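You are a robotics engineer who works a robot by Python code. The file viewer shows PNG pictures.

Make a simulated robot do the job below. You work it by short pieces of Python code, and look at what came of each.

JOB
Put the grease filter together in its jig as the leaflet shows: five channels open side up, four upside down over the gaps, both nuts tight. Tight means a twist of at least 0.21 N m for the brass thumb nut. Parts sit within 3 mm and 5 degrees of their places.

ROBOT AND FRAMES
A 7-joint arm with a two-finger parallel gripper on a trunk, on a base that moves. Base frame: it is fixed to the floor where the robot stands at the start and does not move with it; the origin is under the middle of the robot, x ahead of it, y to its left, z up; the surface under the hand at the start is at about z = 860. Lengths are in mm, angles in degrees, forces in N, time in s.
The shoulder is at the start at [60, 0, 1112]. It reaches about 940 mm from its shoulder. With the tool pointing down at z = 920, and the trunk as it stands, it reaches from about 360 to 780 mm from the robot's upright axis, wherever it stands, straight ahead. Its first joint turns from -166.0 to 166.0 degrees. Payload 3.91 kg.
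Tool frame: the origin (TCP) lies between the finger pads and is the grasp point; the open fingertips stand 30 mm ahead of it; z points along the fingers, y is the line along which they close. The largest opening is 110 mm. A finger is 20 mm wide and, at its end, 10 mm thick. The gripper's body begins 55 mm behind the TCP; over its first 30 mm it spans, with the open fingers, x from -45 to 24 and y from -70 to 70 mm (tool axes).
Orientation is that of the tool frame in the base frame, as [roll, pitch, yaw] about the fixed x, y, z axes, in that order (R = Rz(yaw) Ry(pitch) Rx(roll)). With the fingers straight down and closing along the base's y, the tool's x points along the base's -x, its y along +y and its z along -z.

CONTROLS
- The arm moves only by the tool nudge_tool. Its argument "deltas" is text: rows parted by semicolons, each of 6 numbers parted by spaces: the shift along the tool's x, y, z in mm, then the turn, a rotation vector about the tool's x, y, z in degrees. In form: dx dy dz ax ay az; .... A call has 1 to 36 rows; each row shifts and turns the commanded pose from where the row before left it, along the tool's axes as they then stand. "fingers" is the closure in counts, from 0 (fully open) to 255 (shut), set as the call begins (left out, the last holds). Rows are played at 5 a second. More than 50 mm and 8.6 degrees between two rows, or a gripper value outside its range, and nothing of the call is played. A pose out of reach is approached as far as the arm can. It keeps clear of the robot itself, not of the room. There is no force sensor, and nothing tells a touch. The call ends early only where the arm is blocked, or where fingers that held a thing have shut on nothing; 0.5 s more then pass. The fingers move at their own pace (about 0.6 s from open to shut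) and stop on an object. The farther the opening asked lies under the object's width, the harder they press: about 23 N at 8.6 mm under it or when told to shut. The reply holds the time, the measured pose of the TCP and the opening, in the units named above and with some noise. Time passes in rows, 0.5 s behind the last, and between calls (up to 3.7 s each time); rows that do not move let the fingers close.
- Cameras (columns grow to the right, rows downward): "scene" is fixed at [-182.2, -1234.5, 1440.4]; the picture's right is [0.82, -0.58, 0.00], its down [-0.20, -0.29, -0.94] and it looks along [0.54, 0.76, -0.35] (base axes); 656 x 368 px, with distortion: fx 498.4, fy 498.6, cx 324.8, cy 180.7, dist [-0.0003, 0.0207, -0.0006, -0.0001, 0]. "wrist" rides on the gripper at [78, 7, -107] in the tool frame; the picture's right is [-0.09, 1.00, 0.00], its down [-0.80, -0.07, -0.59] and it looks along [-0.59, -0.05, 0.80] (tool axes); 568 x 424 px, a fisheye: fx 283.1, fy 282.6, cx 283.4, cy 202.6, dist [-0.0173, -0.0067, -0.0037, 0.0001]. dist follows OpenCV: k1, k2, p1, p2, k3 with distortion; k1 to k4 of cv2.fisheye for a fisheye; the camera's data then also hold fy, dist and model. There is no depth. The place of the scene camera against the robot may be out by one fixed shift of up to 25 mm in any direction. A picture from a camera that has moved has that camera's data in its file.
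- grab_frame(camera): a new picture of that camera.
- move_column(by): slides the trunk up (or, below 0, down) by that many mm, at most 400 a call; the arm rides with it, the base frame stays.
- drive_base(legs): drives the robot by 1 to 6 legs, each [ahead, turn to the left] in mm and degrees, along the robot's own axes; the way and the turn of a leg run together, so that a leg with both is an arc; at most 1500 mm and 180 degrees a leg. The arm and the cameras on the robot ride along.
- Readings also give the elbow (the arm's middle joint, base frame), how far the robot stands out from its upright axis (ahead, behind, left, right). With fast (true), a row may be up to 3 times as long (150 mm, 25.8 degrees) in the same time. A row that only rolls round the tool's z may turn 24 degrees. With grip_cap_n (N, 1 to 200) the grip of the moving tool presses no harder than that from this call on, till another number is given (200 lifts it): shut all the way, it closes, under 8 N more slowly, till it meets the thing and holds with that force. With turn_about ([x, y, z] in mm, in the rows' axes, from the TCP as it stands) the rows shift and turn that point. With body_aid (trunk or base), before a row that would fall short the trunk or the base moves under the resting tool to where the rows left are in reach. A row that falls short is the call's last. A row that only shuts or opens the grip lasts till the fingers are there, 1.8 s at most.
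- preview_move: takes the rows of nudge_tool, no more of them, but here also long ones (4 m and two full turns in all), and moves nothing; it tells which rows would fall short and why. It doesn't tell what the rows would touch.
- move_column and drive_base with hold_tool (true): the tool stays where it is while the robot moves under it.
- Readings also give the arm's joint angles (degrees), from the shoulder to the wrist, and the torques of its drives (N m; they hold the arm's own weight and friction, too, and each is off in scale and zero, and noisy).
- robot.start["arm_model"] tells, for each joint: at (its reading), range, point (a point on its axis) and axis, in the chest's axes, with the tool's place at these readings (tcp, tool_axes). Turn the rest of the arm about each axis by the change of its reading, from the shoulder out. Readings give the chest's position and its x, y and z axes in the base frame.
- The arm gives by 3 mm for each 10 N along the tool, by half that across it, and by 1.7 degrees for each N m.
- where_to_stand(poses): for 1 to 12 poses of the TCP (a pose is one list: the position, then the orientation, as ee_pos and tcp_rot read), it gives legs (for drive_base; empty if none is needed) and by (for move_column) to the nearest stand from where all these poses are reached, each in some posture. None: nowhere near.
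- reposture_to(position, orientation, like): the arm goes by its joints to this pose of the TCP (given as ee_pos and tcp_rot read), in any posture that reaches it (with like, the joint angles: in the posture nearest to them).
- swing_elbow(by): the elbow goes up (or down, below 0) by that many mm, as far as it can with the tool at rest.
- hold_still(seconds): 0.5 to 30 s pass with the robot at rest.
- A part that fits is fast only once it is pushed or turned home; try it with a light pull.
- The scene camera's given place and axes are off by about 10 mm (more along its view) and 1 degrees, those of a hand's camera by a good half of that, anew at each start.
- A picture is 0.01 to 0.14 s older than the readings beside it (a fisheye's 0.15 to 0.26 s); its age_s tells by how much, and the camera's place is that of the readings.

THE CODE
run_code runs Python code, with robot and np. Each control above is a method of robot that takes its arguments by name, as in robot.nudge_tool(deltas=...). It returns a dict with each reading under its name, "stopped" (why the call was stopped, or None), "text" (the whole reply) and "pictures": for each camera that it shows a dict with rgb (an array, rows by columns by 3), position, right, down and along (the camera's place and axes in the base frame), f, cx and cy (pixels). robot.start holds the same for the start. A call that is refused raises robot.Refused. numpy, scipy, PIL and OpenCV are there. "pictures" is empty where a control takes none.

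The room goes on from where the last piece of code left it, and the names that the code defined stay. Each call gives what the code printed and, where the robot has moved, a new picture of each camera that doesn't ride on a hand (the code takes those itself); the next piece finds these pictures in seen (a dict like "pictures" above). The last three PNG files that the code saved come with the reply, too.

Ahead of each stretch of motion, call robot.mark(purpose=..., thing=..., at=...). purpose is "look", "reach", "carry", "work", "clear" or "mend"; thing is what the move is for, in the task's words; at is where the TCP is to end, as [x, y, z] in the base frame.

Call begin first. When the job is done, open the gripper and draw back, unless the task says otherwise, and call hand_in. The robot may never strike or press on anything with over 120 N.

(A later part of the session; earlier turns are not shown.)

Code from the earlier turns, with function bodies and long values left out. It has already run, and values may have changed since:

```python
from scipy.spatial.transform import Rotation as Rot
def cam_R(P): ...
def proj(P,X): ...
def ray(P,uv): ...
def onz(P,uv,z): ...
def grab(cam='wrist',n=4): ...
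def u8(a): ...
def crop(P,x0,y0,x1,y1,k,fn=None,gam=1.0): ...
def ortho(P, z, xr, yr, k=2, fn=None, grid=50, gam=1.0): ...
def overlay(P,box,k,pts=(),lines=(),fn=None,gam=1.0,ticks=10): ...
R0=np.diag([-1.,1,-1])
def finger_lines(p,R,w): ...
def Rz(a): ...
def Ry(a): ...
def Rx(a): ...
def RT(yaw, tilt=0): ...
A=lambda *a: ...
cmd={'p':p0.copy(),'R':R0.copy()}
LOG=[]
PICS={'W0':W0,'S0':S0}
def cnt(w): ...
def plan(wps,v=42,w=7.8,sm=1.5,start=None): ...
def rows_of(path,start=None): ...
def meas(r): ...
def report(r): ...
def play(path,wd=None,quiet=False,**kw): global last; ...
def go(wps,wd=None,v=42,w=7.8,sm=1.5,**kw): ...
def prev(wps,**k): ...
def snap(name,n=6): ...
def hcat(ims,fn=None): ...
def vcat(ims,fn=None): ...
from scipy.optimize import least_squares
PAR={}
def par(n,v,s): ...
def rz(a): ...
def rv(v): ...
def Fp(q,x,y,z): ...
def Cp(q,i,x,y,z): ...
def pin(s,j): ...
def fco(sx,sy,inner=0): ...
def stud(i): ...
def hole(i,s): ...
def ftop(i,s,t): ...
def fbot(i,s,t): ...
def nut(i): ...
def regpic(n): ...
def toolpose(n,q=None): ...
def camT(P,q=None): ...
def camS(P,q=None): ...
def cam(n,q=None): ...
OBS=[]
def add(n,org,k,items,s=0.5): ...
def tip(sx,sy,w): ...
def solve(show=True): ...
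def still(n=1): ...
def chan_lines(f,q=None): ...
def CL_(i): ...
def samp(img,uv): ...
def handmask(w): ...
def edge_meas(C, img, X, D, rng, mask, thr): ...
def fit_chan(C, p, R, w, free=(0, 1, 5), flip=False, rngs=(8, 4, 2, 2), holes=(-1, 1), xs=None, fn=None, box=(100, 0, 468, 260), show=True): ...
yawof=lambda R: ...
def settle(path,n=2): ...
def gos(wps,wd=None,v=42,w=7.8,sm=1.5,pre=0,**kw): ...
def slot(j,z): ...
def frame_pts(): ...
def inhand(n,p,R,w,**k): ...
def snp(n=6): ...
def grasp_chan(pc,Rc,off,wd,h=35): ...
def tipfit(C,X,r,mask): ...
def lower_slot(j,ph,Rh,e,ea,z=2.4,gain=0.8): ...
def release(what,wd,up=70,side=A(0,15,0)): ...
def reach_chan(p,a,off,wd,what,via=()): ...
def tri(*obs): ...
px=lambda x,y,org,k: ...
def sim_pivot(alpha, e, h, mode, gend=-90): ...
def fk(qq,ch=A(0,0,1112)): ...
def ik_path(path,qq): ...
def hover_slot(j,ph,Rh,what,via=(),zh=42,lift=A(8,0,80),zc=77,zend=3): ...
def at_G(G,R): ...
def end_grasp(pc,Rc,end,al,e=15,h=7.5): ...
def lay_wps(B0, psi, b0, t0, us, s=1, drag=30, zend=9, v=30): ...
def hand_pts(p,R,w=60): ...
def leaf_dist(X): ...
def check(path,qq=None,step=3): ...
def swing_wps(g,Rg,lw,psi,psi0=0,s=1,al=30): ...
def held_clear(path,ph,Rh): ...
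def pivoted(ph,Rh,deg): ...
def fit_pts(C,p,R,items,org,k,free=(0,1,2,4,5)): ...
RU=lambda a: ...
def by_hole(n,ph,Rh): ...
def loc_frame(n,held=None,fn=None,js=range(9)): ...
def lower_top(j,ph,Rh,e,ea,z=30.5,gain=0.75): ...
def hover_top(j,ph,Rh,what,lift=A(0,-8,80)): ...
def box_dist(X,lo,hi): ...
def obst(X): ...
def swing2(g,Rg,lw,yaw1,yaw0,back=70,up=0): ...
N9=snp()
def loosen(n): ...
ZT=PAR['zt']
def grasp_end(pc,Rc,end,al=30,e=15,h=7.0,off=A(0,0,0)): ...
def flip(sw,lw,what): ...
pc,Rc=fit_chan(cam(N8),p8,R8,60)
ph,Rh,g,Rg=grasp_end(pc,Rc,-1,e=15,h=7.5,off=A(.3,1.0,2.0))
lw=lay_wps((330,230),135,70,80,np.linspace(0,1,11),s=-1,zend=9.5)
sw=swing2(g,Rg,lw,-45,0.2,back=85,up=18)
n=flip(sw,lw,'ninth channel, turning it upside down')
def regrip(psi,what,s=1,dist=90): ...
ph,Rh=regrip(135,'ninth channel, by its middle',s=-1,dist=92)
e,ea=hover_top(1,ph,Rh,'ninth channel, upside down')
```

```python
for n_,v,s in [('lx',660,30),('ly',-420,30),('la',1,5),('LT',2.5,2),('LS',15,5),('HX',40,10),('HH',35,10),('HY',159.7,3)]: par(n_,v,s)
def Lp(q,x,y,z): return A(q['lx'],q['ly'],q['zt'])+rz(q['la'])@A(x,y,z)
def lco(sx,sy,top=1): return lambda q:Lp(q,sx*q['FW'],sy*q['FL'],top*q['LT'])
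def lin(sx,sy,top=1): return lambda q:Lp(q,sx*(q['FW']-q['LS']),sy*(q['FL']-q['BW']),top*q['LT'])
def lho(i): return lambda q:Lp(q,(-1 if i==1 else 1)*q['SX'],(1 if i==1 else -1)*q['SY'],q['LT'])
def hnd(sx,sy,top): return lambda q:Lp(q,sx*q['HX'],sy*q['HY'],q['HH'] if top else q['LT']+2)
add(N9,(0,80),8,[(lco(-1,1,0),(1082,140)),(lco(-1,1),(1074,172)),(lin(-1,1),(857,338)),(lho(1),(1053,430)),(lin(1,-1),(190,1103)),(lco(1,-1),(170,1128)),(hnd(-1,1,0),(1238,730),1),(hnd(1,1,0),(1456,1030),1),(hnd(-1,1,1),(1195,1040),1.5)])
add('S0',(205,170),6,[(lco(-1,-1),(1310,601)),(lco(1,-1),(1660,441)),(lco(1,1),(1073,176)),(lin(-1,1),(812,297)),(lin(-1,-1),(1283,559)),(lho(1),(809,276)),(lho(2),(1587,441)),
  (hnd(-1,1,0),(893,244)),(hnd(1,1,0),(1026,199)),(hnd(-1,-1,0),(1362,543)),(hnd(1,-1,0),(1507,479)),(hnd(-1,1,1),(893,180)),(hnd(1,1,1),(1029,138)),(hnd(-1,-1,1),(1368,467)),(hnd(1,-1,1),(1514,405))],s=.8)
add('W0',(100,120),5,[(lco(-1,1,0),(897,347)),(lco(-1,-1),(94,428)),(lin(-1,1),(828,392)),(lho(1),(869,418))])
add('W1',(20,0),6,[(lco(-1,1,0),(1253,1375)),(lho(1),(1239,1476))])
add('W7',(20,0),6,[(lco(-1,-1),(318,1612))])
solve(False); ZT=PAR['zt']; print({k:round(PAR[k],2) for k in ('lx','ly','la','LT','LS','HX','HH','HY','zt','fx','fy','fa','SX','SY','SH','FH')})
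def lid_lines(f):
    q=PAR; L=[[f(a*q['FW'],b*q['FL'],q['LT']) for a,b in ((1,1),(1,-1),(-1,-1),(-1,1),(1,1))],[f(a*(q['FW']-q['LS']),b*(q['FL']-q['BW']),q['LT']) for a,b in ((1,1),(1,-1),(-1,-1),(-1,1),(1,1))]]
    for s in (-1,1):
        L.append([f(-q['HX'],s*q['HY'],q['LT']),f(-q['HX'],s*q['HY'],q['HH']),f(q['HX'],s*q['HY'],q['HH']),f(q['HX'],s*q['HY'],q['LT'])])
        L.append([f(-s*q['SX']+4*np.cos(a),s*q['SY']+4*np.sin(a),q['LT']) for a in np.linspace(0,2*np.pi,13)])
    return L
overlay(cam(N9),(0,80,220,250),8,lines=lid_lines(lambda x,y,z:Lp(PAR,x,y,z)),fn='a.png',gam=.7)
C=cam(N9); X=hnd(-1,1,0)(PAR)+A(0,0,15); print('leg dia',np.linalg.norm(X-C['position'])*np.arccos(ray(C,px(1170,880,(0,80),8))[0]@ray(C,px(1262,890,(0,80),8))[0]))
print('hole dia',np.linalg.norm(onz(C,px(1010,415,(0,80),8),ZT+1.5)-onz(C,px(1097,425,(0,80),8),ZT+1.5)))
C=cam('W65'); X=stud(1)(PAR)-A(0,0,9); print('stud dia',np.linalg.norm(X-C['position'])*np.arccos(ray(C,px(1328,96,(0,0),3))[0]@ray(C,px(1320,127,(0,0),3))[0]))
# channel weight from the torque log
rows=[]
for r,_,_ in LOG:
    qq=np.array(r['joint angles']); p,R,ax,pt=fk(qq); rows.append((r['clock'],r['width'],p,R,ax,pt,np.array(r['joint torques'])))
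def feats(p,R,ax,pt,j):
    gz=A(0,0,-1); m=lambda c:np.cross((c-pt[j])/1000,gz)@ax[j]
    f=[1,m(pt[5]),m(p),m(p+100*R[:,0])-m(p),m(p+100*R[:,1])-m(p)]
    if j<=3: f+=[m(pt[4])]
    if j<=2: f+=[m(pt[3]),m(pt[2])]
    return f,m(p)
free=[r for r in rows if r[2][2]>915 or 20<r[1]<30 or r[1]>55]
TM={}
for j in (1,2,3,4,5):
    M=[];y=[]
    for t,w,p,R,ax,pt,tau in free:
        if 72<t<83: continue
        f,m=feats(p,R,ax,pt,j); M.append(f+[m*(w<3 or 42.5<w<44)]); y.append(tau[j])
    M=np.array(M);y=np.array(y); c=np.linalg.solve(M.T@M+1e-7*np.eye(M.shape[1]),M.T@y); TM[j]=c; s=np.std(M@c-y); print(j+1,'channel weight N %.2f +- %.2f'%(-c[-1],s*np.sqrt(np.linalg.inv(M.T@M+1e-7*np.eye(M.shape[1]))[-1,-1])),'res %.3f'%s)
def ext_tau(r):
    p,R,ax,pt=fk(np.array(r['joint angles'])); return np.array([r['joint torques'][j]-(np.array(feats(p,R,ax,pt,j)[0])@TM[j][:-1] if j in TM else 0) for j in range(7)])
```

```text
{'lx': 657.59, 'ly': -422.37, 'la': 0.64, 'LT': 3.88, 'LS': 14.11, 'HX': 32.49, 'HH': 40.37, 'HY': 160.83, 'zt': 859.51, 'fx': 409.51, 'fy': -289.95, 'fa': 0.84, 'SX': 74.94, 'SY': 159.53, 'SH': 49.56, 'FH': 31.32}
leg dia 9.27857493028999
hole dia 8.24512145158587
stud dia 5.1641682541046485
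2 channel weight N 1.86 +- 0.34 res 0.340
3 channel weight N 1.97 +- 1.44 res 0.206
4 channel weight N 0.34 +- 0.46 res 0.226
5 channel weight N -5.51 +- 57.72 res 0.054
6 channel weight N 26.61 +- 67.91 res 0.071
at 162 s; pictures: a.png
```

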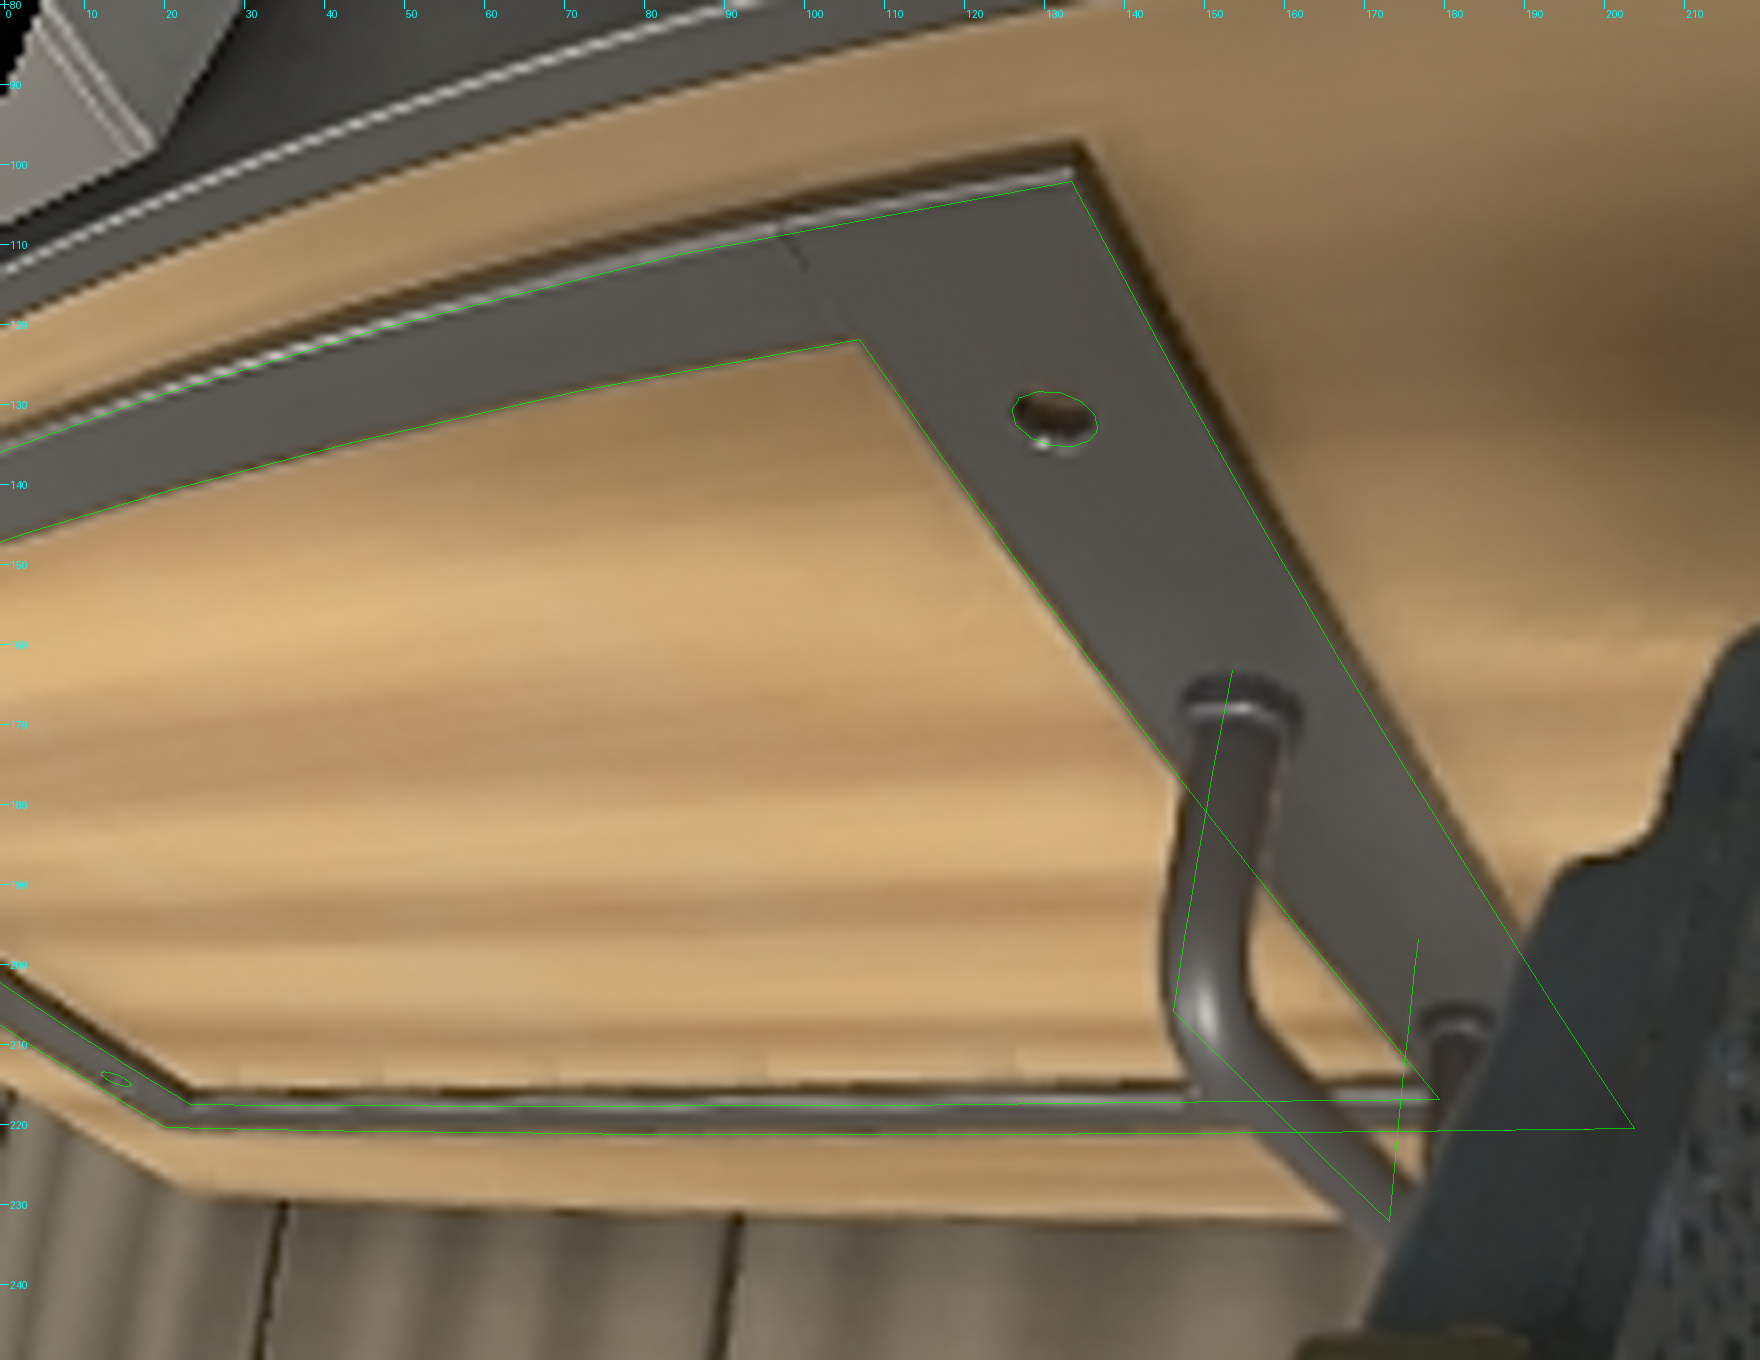

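```python
par('HO',10,10)
def hnd(sx,sy,top): return lambda q:Lp(q,sx*q['HX']+sy*q['HO'],sy*q['HY'],q['HH'] if top else q['LT']+2)
for i,o in enumerate(OBS):
    if o[1].__qualname__.startswith('hnd'):
        cv_=dict(zip(o[1].__code__.co_freevars,[c.cell_contents for c in o[1].__closure__])); OBS[i]=(o[0],hnd(cv_['sx'],cv_['sy'],cv_['top']),o[2],o[3]*(2 if cv_['top'] else 1))
solve(False); ZT=PAR['zt']; print({k:round(PAR[k],2) for k in ('lx','ly','la','LT','LS','HX','HO','HH','HY','zt','fx','fy','fa','SX','SY','SH','FH')})
def lid_lines(f):
    q=PAR; L=[[f(a*q['FW'],b*q['FL'],q['LT']) for a,b in ((1,1),(1,-1),(-1,-1),(-1,1),(1,1))],[f(a*(q['FW']-q['LS']),b*(q['FL']-q['BW']),q['LT']) for a,b in ((1,1),(1,-1),(-1,-1),(-1,1),(1,1))]]
    for s in (-1,1):
        o=s*q['HO']; L.append([f(o-q['HX'],s*q['HY'],q['LT']),f(o-q['HX'],s*q['HY'],q['HH']),f(o+q['HX'],s*q['HY'],q['HH']),f(o+q['HX'],s*q['HY'],q['LT'])])
        L.append([f(-s*q['SX']+4*np.cos(a),s*q['SY']+4*np.sin(a),q['LT']) for a in np.linspace(0,2*np.pi,13)])
    return L
g=Lp(PAR,PAR['HO']-PAR['HX']+4.5,PAR['HY'],38); Rg=RT(PAR['la'])
release('ninth channel',48,side=A(15,0,0),up=65)
n=snp(); NTOP=n; overlay(cam(n),(0,0,568,280),3,fn='b.png',ticks=20)
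robot.mark(purpose='reach',thing='lid, by its handle',at=g.tolist())
gos([(g+A(-25,5,72),Rg),(g+A(0,0,50),Rg,25)],wd=36)
NL=snp(); overlay(cam(NL),(0,0,400,280),4,lines=lid_lines(lambda x,y,z:Lp(PAR,x,y,z)),fn='a.png',ticks=20)
```

```text
{'lx': 657.76, 'ly': -422.39, 'la': 0.78, 'LT': 3.48, 'LS': 14.44, 'HX': 41.33, 'HO': 17.37, 'HH': 38.68, 'HY': 158.9, 'zt': 859.54, 'fx': 409.47, 'fy': -289.96, 'fa': 0.84, 'SX': 74.87, 'SY': 159.62, 'SH': 49.51, 'FH': 31.31}
t 164.0 pos [ 422.5 -203.7  972.5] err [-0.1 -0.8  0.5] roterr [-0.3  -0.2   0.11] w 47.5 stop None
   q [24.8, 23.6, -5.4, 122.2, 3.7, 34.1, -33.6] tau [-0.01, -16.11, -0.8, -5.59, -0.05, 0.05, 0.04] elbow [228.0, -80.2, 1445.8] chest z 1111.9
t 166.0 pos [ 635.8 -265.1  946.9] err [-0.3 -1.3 -0.6] roterr [-0.1   0.2  -0.08] w 35.3 stop None
   q [22.2, 52.0, -4.4, 72.0, 4.0, 56.2, -27.9] tau [-0.37, -25.4, -0.72, -6.63, 0.0, -0.08, 0.01] elbow [357.6, -122.9, 1314.7] chest z 1111.9
at 166 s; pictures: scene, b.png, a.png
```

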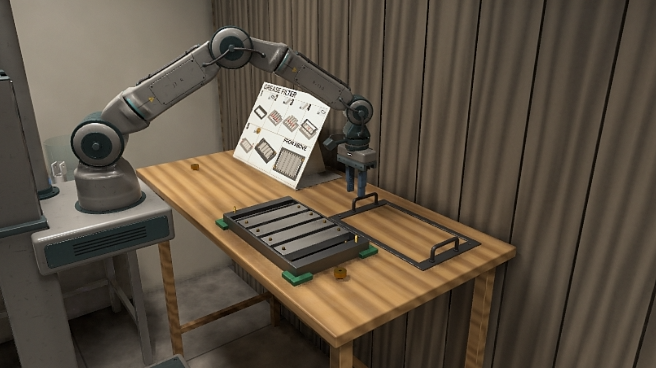

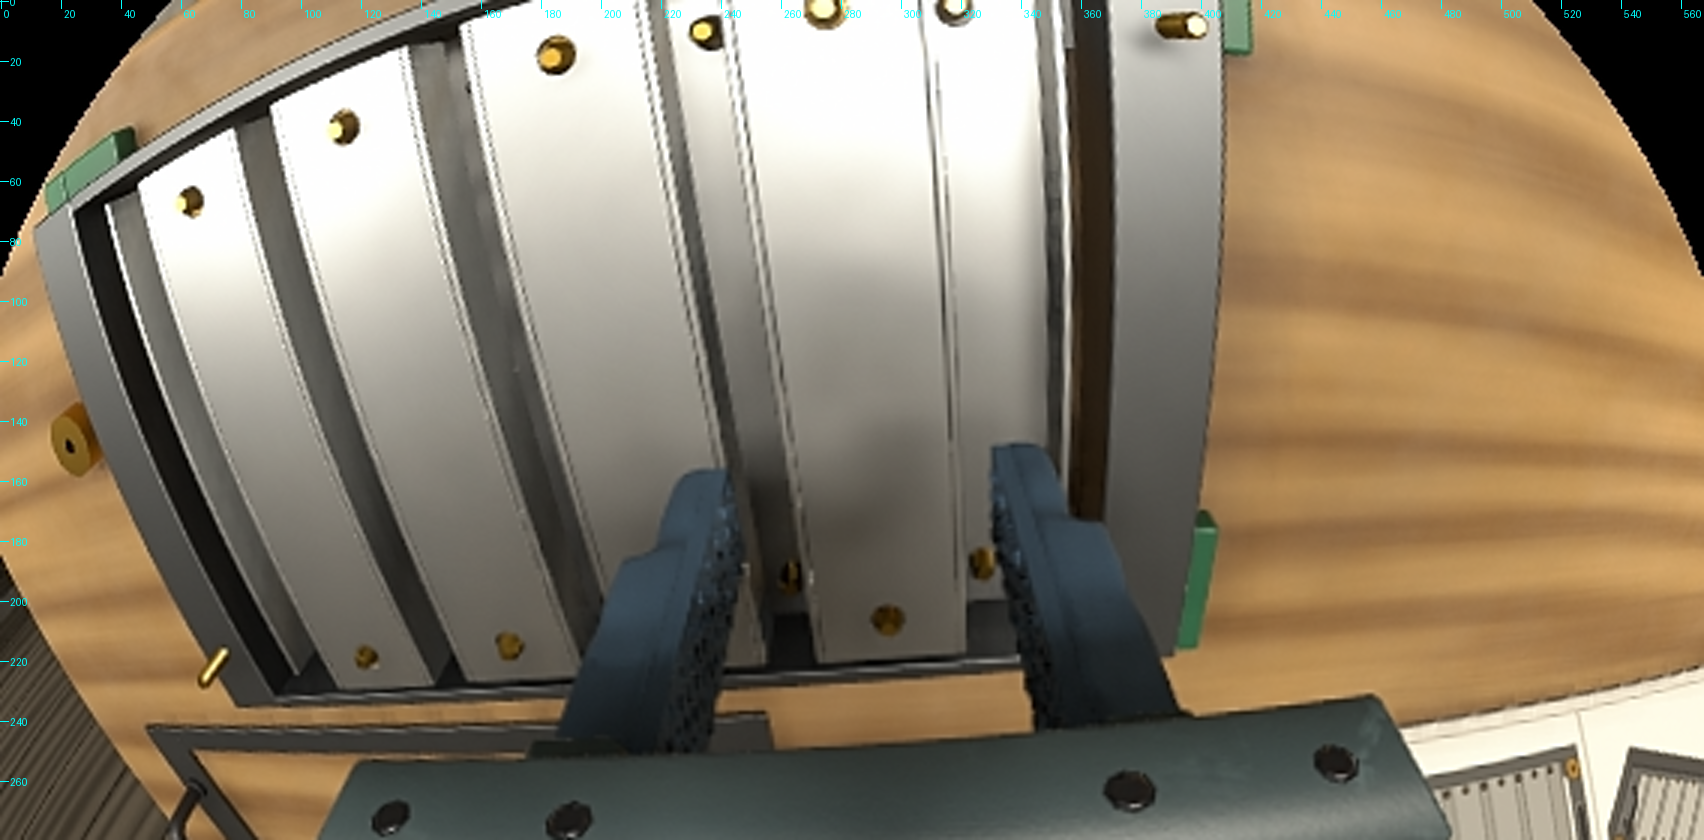

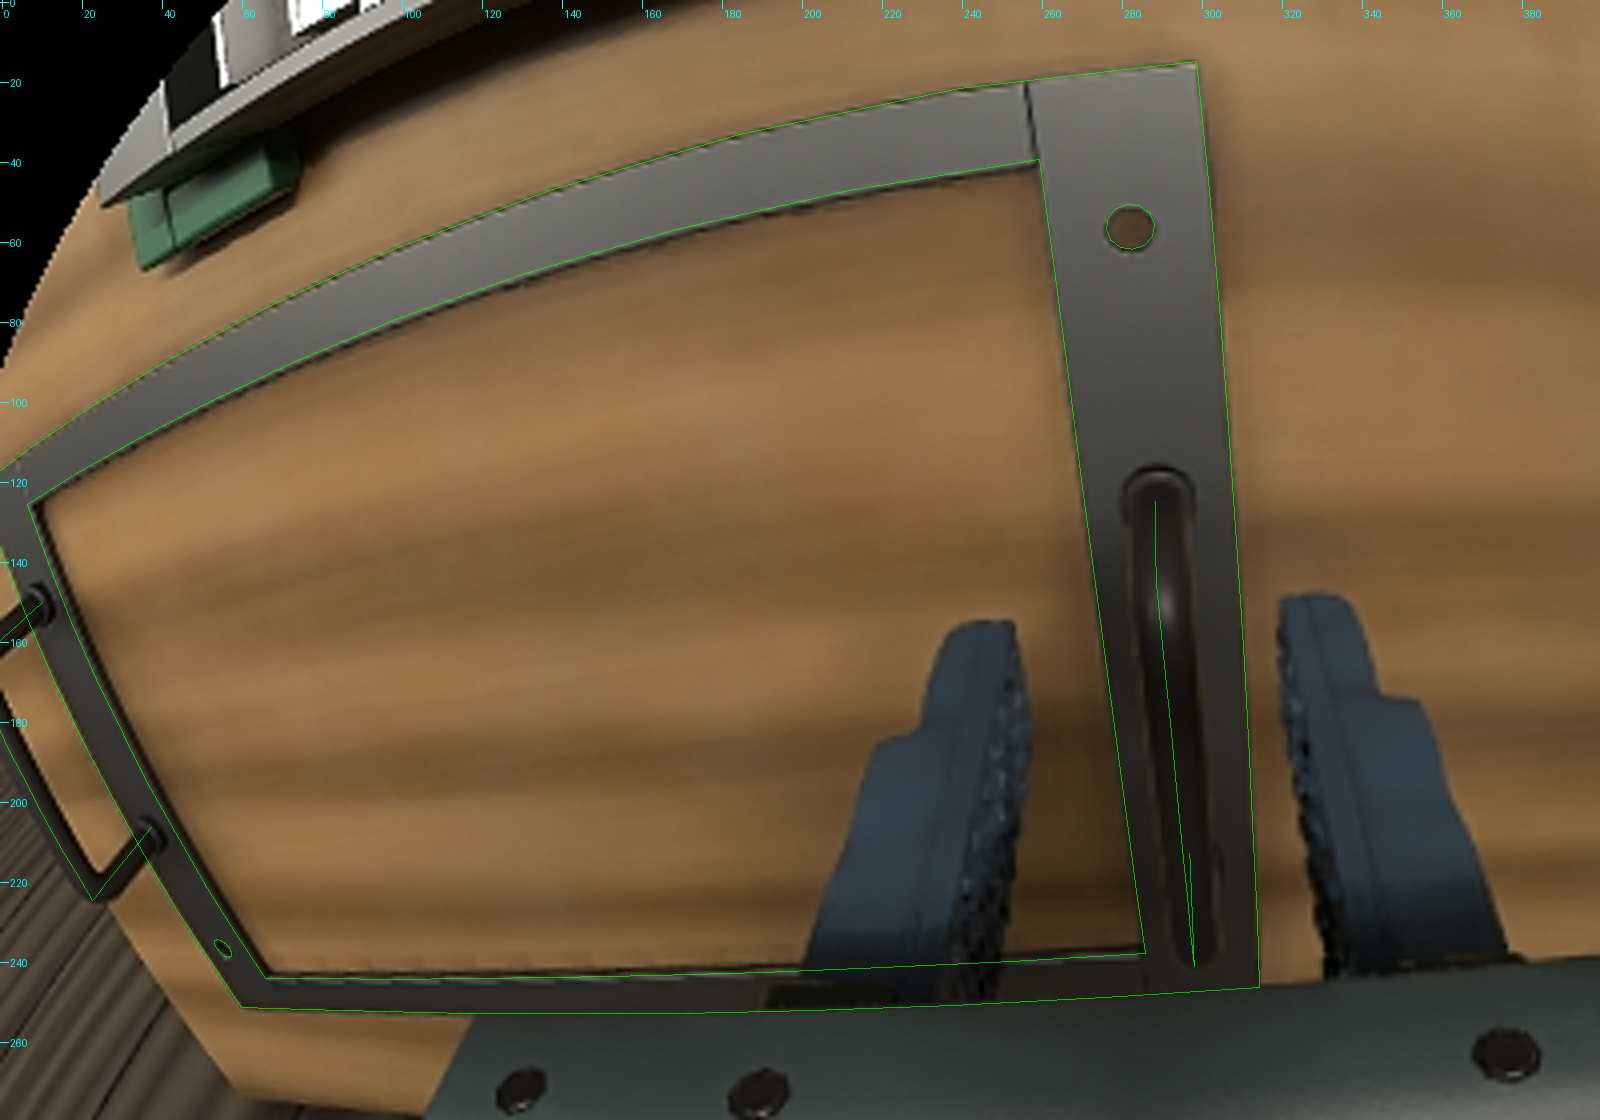

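```python
PAR['HY']=159.7
g=Lp(PAR,PAR['HO']-PAR['HX']+4.5,PAR['HY']+0.6,38.8); Rg=RT(PAR['la'])
gos([(g+A(0,0,15),Rg,22),(g,Rg,12)])
n=snp(); C=cam(n); hv=samp(C['rgb'][...,2],proj(C,[lho(1)(PAR),lho(1)(PAR)+A(-10,0,0)])); print(hv); assert hv[1]-hv[0]>15
play(still(2),wd=0); NL1=snp(); print(ext_tau(last))
overlay(cam(NL1),(0,0,400,280),3,lines=lid_lines(lambda x,y,z:Lp(PAR,x,y,z)),fn='a.png',ticks=20)
tp,tR=toolpose(NL1); pl,Rl=tR.T@(Lp(PAR,0,0,0)-tp),tR.T@rz(PAR['la'])
robot.mark(purpose='carry',thing='lid',at=(Fp(PAR,0,0,PAR['FH'])-RT(PAR['fa'])@pl).tolist())
gos([(g+A(0,0,20),Rg,7)]); NL2=snp(); print(ext_tau(last))
overlay(camT(PICS[NL2]),(0,0,400,300),4,lines=lid_lines(lambda x,y,z:pl+Rl@A(x,y,z)),fn='b.png',ticks=20)
S=grab('scene',6); tp,tR=toolpose(NL2); overlay(camS(S),(310,150,500,290),8,lines=lid_lines(lambda x,y,z:tp+tR@(pl+Rl@A(x,y,z))),fn='c.png',gam=.8)
```

```text
t 167.5 pos [ 636.3 -264.9  898.4] err [ 0.2 -2.5  0.1] roterr [-0.1   0.1  -0.08] w 35.3 stop None
   q [22.3, 56.2, -4.1, 72.4, 4.2, 51.5, -27.9] tau [0.16, -25.8, -0.91, -6.27, -0.02, -0.08, -0.02] elbow [371.3, -133.2, 1294.1] chest z 1111.9
[ 50.64 107.78]
t 168.7 pos [ 636.9 -264.5  897.2] err [ 0.8 -2.1 -1.1] roterr [-0.1   0.1   0.02] w 10.0 stop None
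   q [22.3, 56.2, -4.1, 72.4, 4.2, 51.5, -28.0] tau [0.13, -25.19, -0.83, -6.77, -0.03, -0.05, 0.04] elbow [371.3, -133.2, 1294.1] chest z 1111.9
[ 0.13  0.46  0.21 -0.14 -0.05 -0.06  0.04]
t 170.3 pos [ 635.1 -262.7  917.3] err [-1.  -0.3 -1. ] roterr [ 0.    0.   -0.08] w 10.1 stop None
   q [22.2, 54.2, -4.1, 73.0, 4.2, 52.9, -27.8] tau [-0.15, -28.0, -1.47, -8.02, -0.43, -0.35, 0.08] elbow [366.4, -127.3, 1304.9] chest z 1111.9
[-0.15 -2.61 -0.46 -1.29 -0.46 -0.36  0.08]
at 170 s; pictures: scene, a.png, b.png, c.png
```

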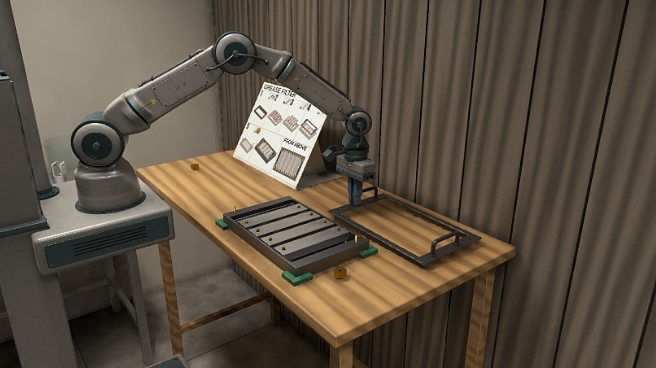

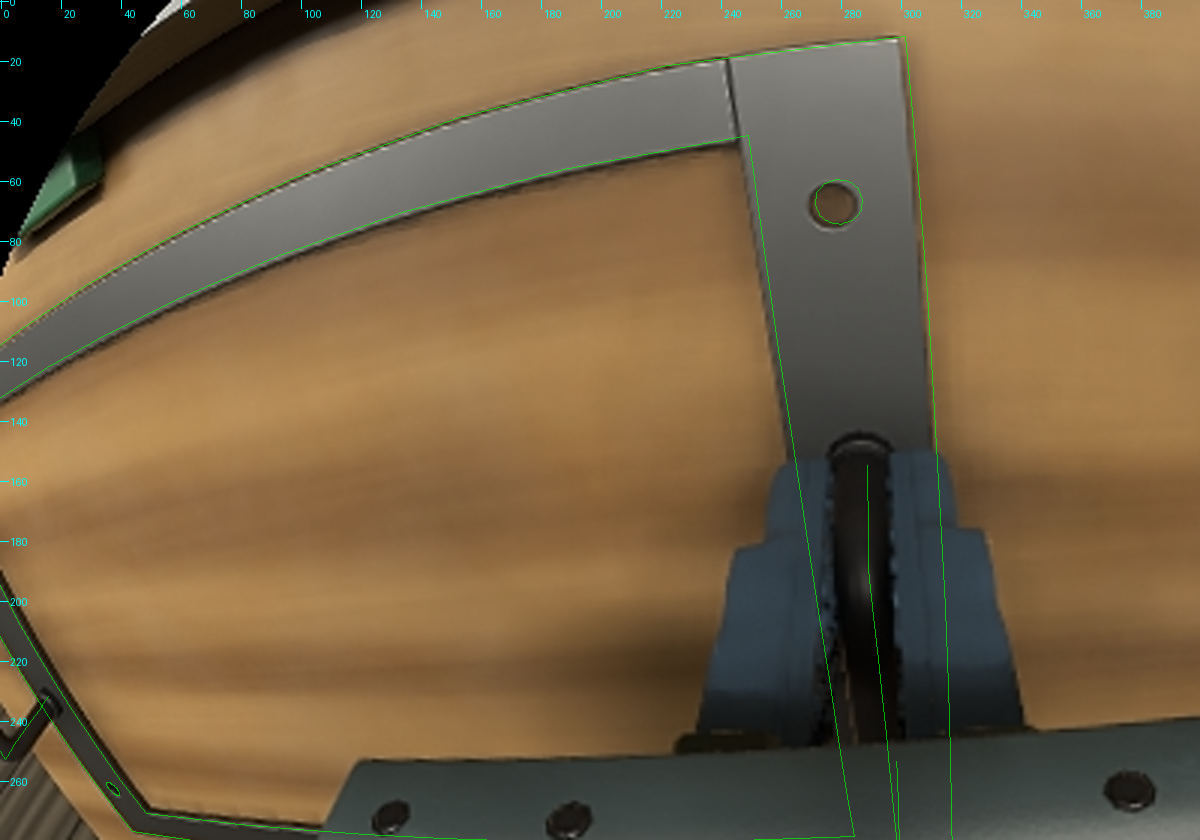

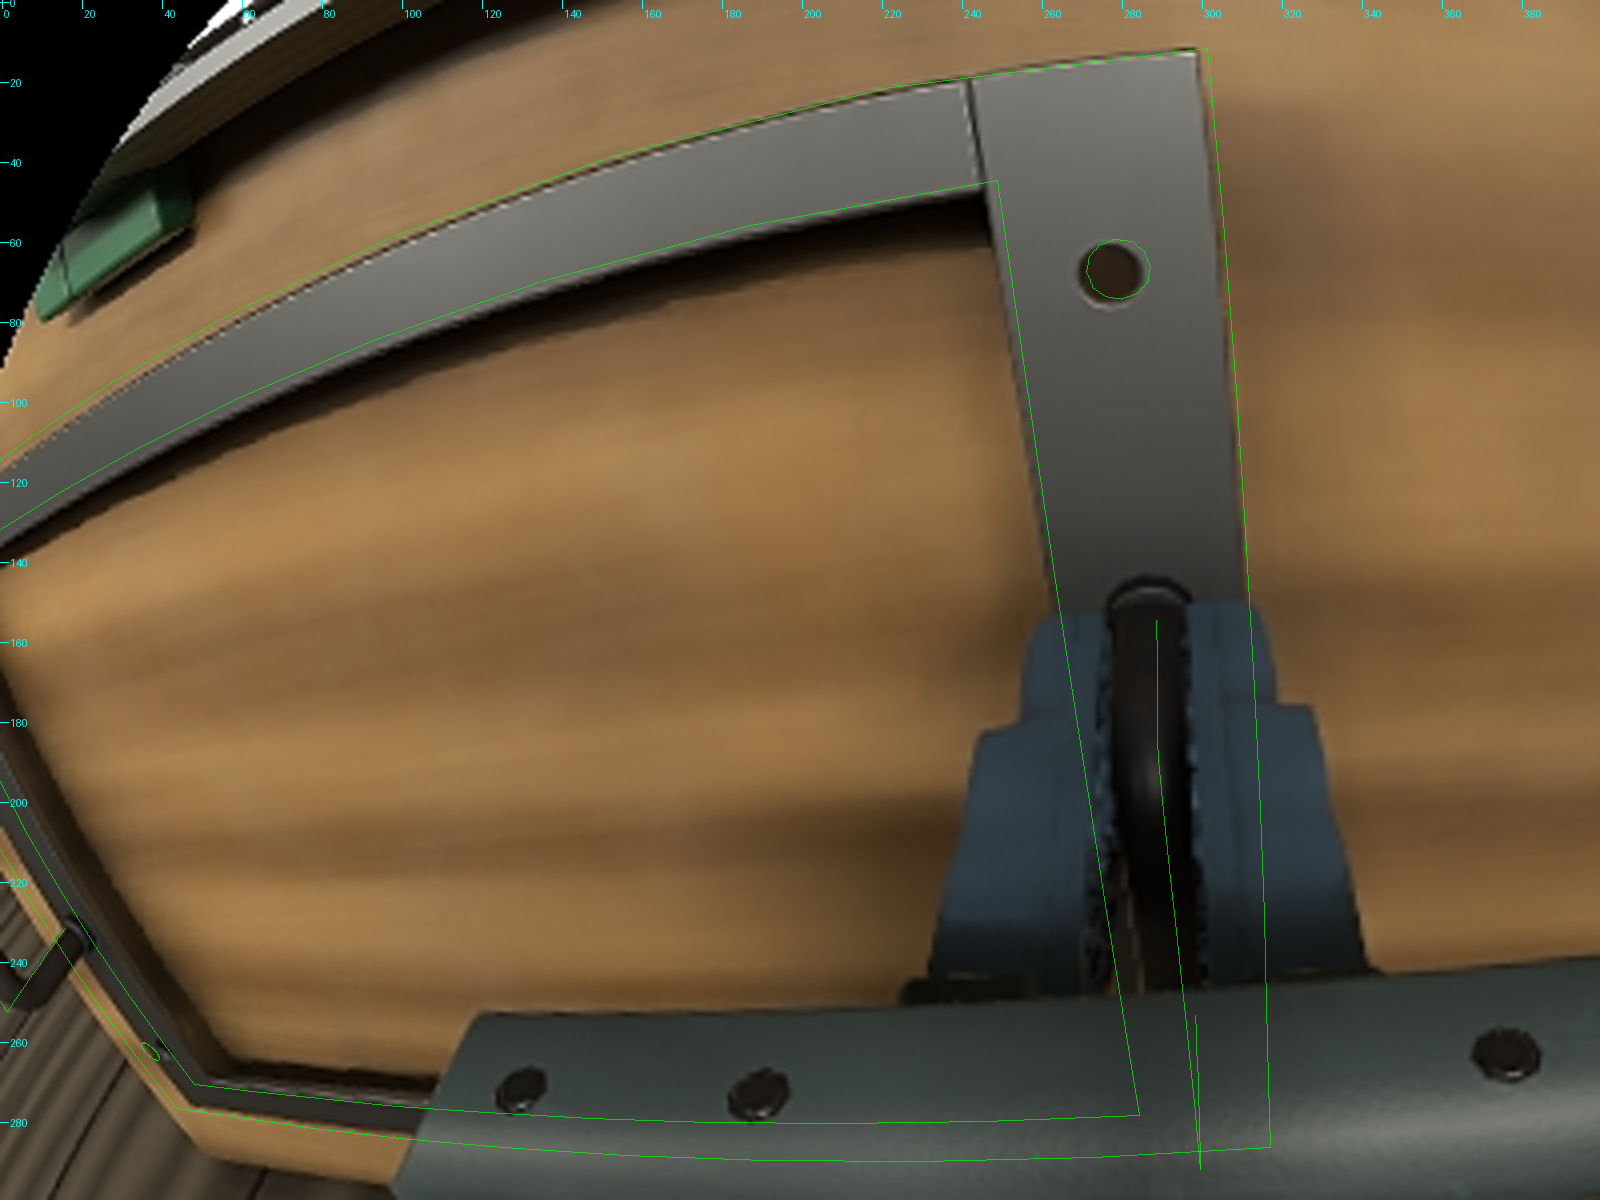

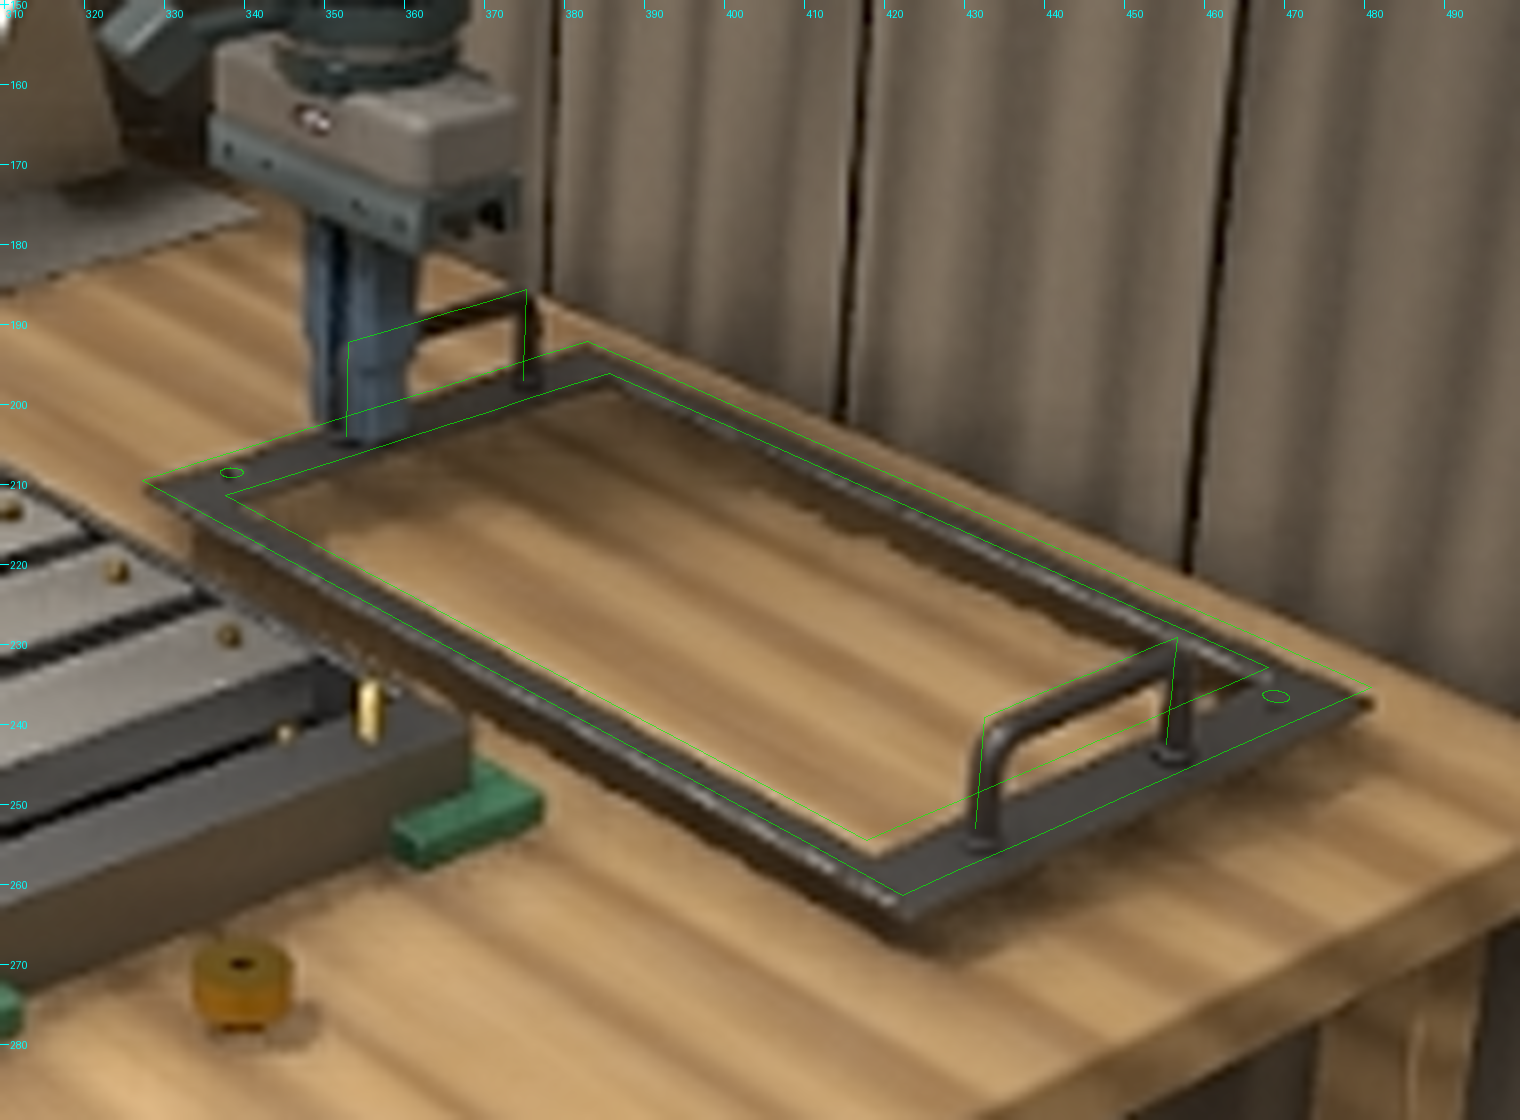

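```python
def fit_lid(C,p,R,mask,rngs=(5,3,2,1.5),free=(0,1,2,3,4,5),edges='all',hole=True,thr=.012):
    rgb=C['rgb']; img=-(rgb[...,0]-rgb[...,2])/(rgb[...,0]+rgb[...,2]+20); img2=-(rgb[...,0]-0.6*rgb[...,2]); q=PAR; p=p.copy(); R=R.copy(); bias=0
    for rng in rngs:
        cl=R.T@(C['position']-p); X=[];T=[];N=[];K=[]
        for k,(hx,hy,sg) in enumerate(((q['FW'],q['FL'],1),(q['FW']-q['LS'],q['FL']-q['BW'],-1))):
            for s in (-1,1):
                for y in np.arange(-hy+5,hy-4,5): X.append((s*hx,y,0 if sg*s*(cl[0]-s*hx)>0 else q['LT']));T.append((0,1,0));N.append((-s*sg,0,0));K.append(4*k+(s>0))
                for x in np.arange(-hx+5,hx-4,5): X.append((x,s*hy,0 if sg*s*(cl[1]-s*hy)>0 else q['LT']));T.append((1,0,0));N.append((0,-s*sg,0));K.append(4*k+2+(s>0))
        X,T,N,K=map(np.array,(X,T,N,K))
        m,n,ok=edge_meas(C,img2,p+X@R.T,(T@R.T,N@R.T),rng,mask,5)
        if edges!='all': ok&=np.isin(K,edges)
        if hole:
            a=np.linspace(0,2*np.pi,36,endpoint=False); U=np.c_[np.cos(a),np.sin(a),0*a]; Xh=A(-q['SX'],q['SY'],0)+4.1*U; Xh[:,2]=np.where((U*(cl-Xh)).sum(1)>0,q['LT'],0)
            mh,nh,oh=edge_meas(C,rgb[...,2],p+Xh@R.T,(np.c_[-U[:,1],U[:,0],0*a]@R.T,U@R.T),rng,mask,5)
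            X=np.r_[X,Xh];m=np.r_[m,mh];n=np.r_[n,nh];ok=np.r_[ok,oh];K=np.r_[K,np.full(36,8)]
        def pose(v):
            d=np.zeros(6); d[list(free)]=v; return p+R@d[:3],R@rv(d[3:])
        def res(v):
            a,B=pose(v[:-1]); return np.r_[((proj(C,a+X[ok]@B.T)-m[ok])*n[ok]).sum(1)-v[-1],v[-1]]
        so=least_squares(res,np.zeros(len(free)+1),loss='soft_l1' if rng>3 else 'cauchy',f_scale=.4,jac='3-point'); p,R=pose(so.x[:-1])
    e=so.fun[:-1]; Kk=K[ok]
    print('lid',p,Rot.from_matrix(R).as_euler('xyz',degrees=True),'bias %.2f'%so.x[-1],[(int(k),int((Kk==k).sum()),round(float(np.median(e[Kk==k])),2)) for k in np.unique(Kk)])
    print('   holes',p+R@A(-q['SX'],q['SY'],0),p+R@A(q['SX'],-q['SY'],0)); return p,R
PAR['LT']=3.1; PAR['LS']=15.0
fit_lid(cam(NL),Lp(PAR,0,0,0),rz(PAR['la']),handmask(35.3))
fit_lid(cam(NL1),Lp(PAR,0,0,0),rz(PAR['la']),handmask(10))
pl2,Rl2=fit_lid(camT(PICS[NL2]),pl,Rl,handmask(10))
H1L=A(-PAR['SX'],PAR['SY'],0); H2L=-H1L
def lid_tool(z1,z2,pl,Rl):
    RL=rz(PAR['fa'])@Rx(np.degrees((z1-z2)/(2*PAR['SY']))); h1=Fp(PAR,-PAR['SX'],PAR['SY'],z1); Rg=RL@Rl.T
    return h1-Rg@(pl+Rl@H1L),Rg
g,Rg=lid_tool(55,60,pl2,Rl2); print(g,Rot.from_matrix(Rg@R0).as_euler('xyz',degrees=True))
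gos([(cmd['p']+A(-5,0,62),Rg,18),(g+A(12,-6,25),Rg,30),(g+A(0,0,10),Rg,14),(g,Rg,7)],sm=3)
NL3=snp(); print(ext_tau(last)); tp,tR=loc_frame(NL3,js=(1,3,5,7))
overlay(cam(NL3),(0,0,400,300),4,lines=lid_lines(lambda x,y,z:tp+tR@(pl2+Rl2@A(x,y,z))),pts=frame_pts(),fn='b.png',ticks=20)
SL=grab('scene',10); overlay(camS(SL),(205,170,385,295),8,fn='c.png',gam=.8)
```

```text
lid [ 658.5  -422.43  860.1 ] [ 0.42 -0.06  0.92] bias 0.54 [(0, 62, 0.23), (1, 18, -0.25), (2, 30, -0.13), (3, 35, -0.13), (4, 53, 0.47), (5, 43, -0.15), (6, 34, -0.15), (7, 34, -0.05), (8, 36, -0.84)]
   holes [ 581.06 -264.04  861.19] [ 735.93 -580.82  859.01]
lid [ 658.71 -422.81  862.09] [0.78 0.88 1.08] bias 0.48 [(0, 45, 0.22), (1, 21, -0.18), (2, 17, 0.02), (3, 14, -0.57), (4, 41, 0.23), (5, 19, -0.18), (6, 22, 0.17), (7, 11, -0.29), (8, 36, -0.57)]
   holes [ 580.89 -264.64  865.42] [ 736.54 -580.97  858.77]
lid [ -20.54 -158.6    38.21] [-178.34   -0.23  179.41] bias 0.07 [(0, 47, -0.04), (1, 21, -0.05), (2, 19, 0.06), (3, 14, 0.14), (7, 10, 0.05), (8, 36, -0.07)]
   holes [55.95  0.17 33.28] [ -97.04 -317.37   43.14]
[ 388.06 -129.89  948.05] [-2.56 -0.26  0.26]
t 174.7 pos [ 387.9 -130.4  946.3] err [-0.2 -0.5 -1.7] roterr [-0.05  0.46 -0.16] w 10.1 stop None
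   q [14.0, 20.7, -7.0, 134.8, 0.0, 23.8, -20.6] tau [0.35, -14.97, -0.62, -5.27, -0.17, -0.33, 0.04] elbow [223.3, -46.4, 1453.5] chest z 1111.9
[ 0.35 -1.33 -0.15 -1.15 -0.17 -0.33  0.04]
W71 pins 4 delta [-0.59  1.45  0.84  0.    0.01 -0.01] rms px 0.11
   tool - cmd [-0.43  1.02 -0.  ] [-0.02  0.24 -0.08]  tool - reading [-0.27  1.53  1.75]
at 175 s; pictures: scene, b.png, c.png
```

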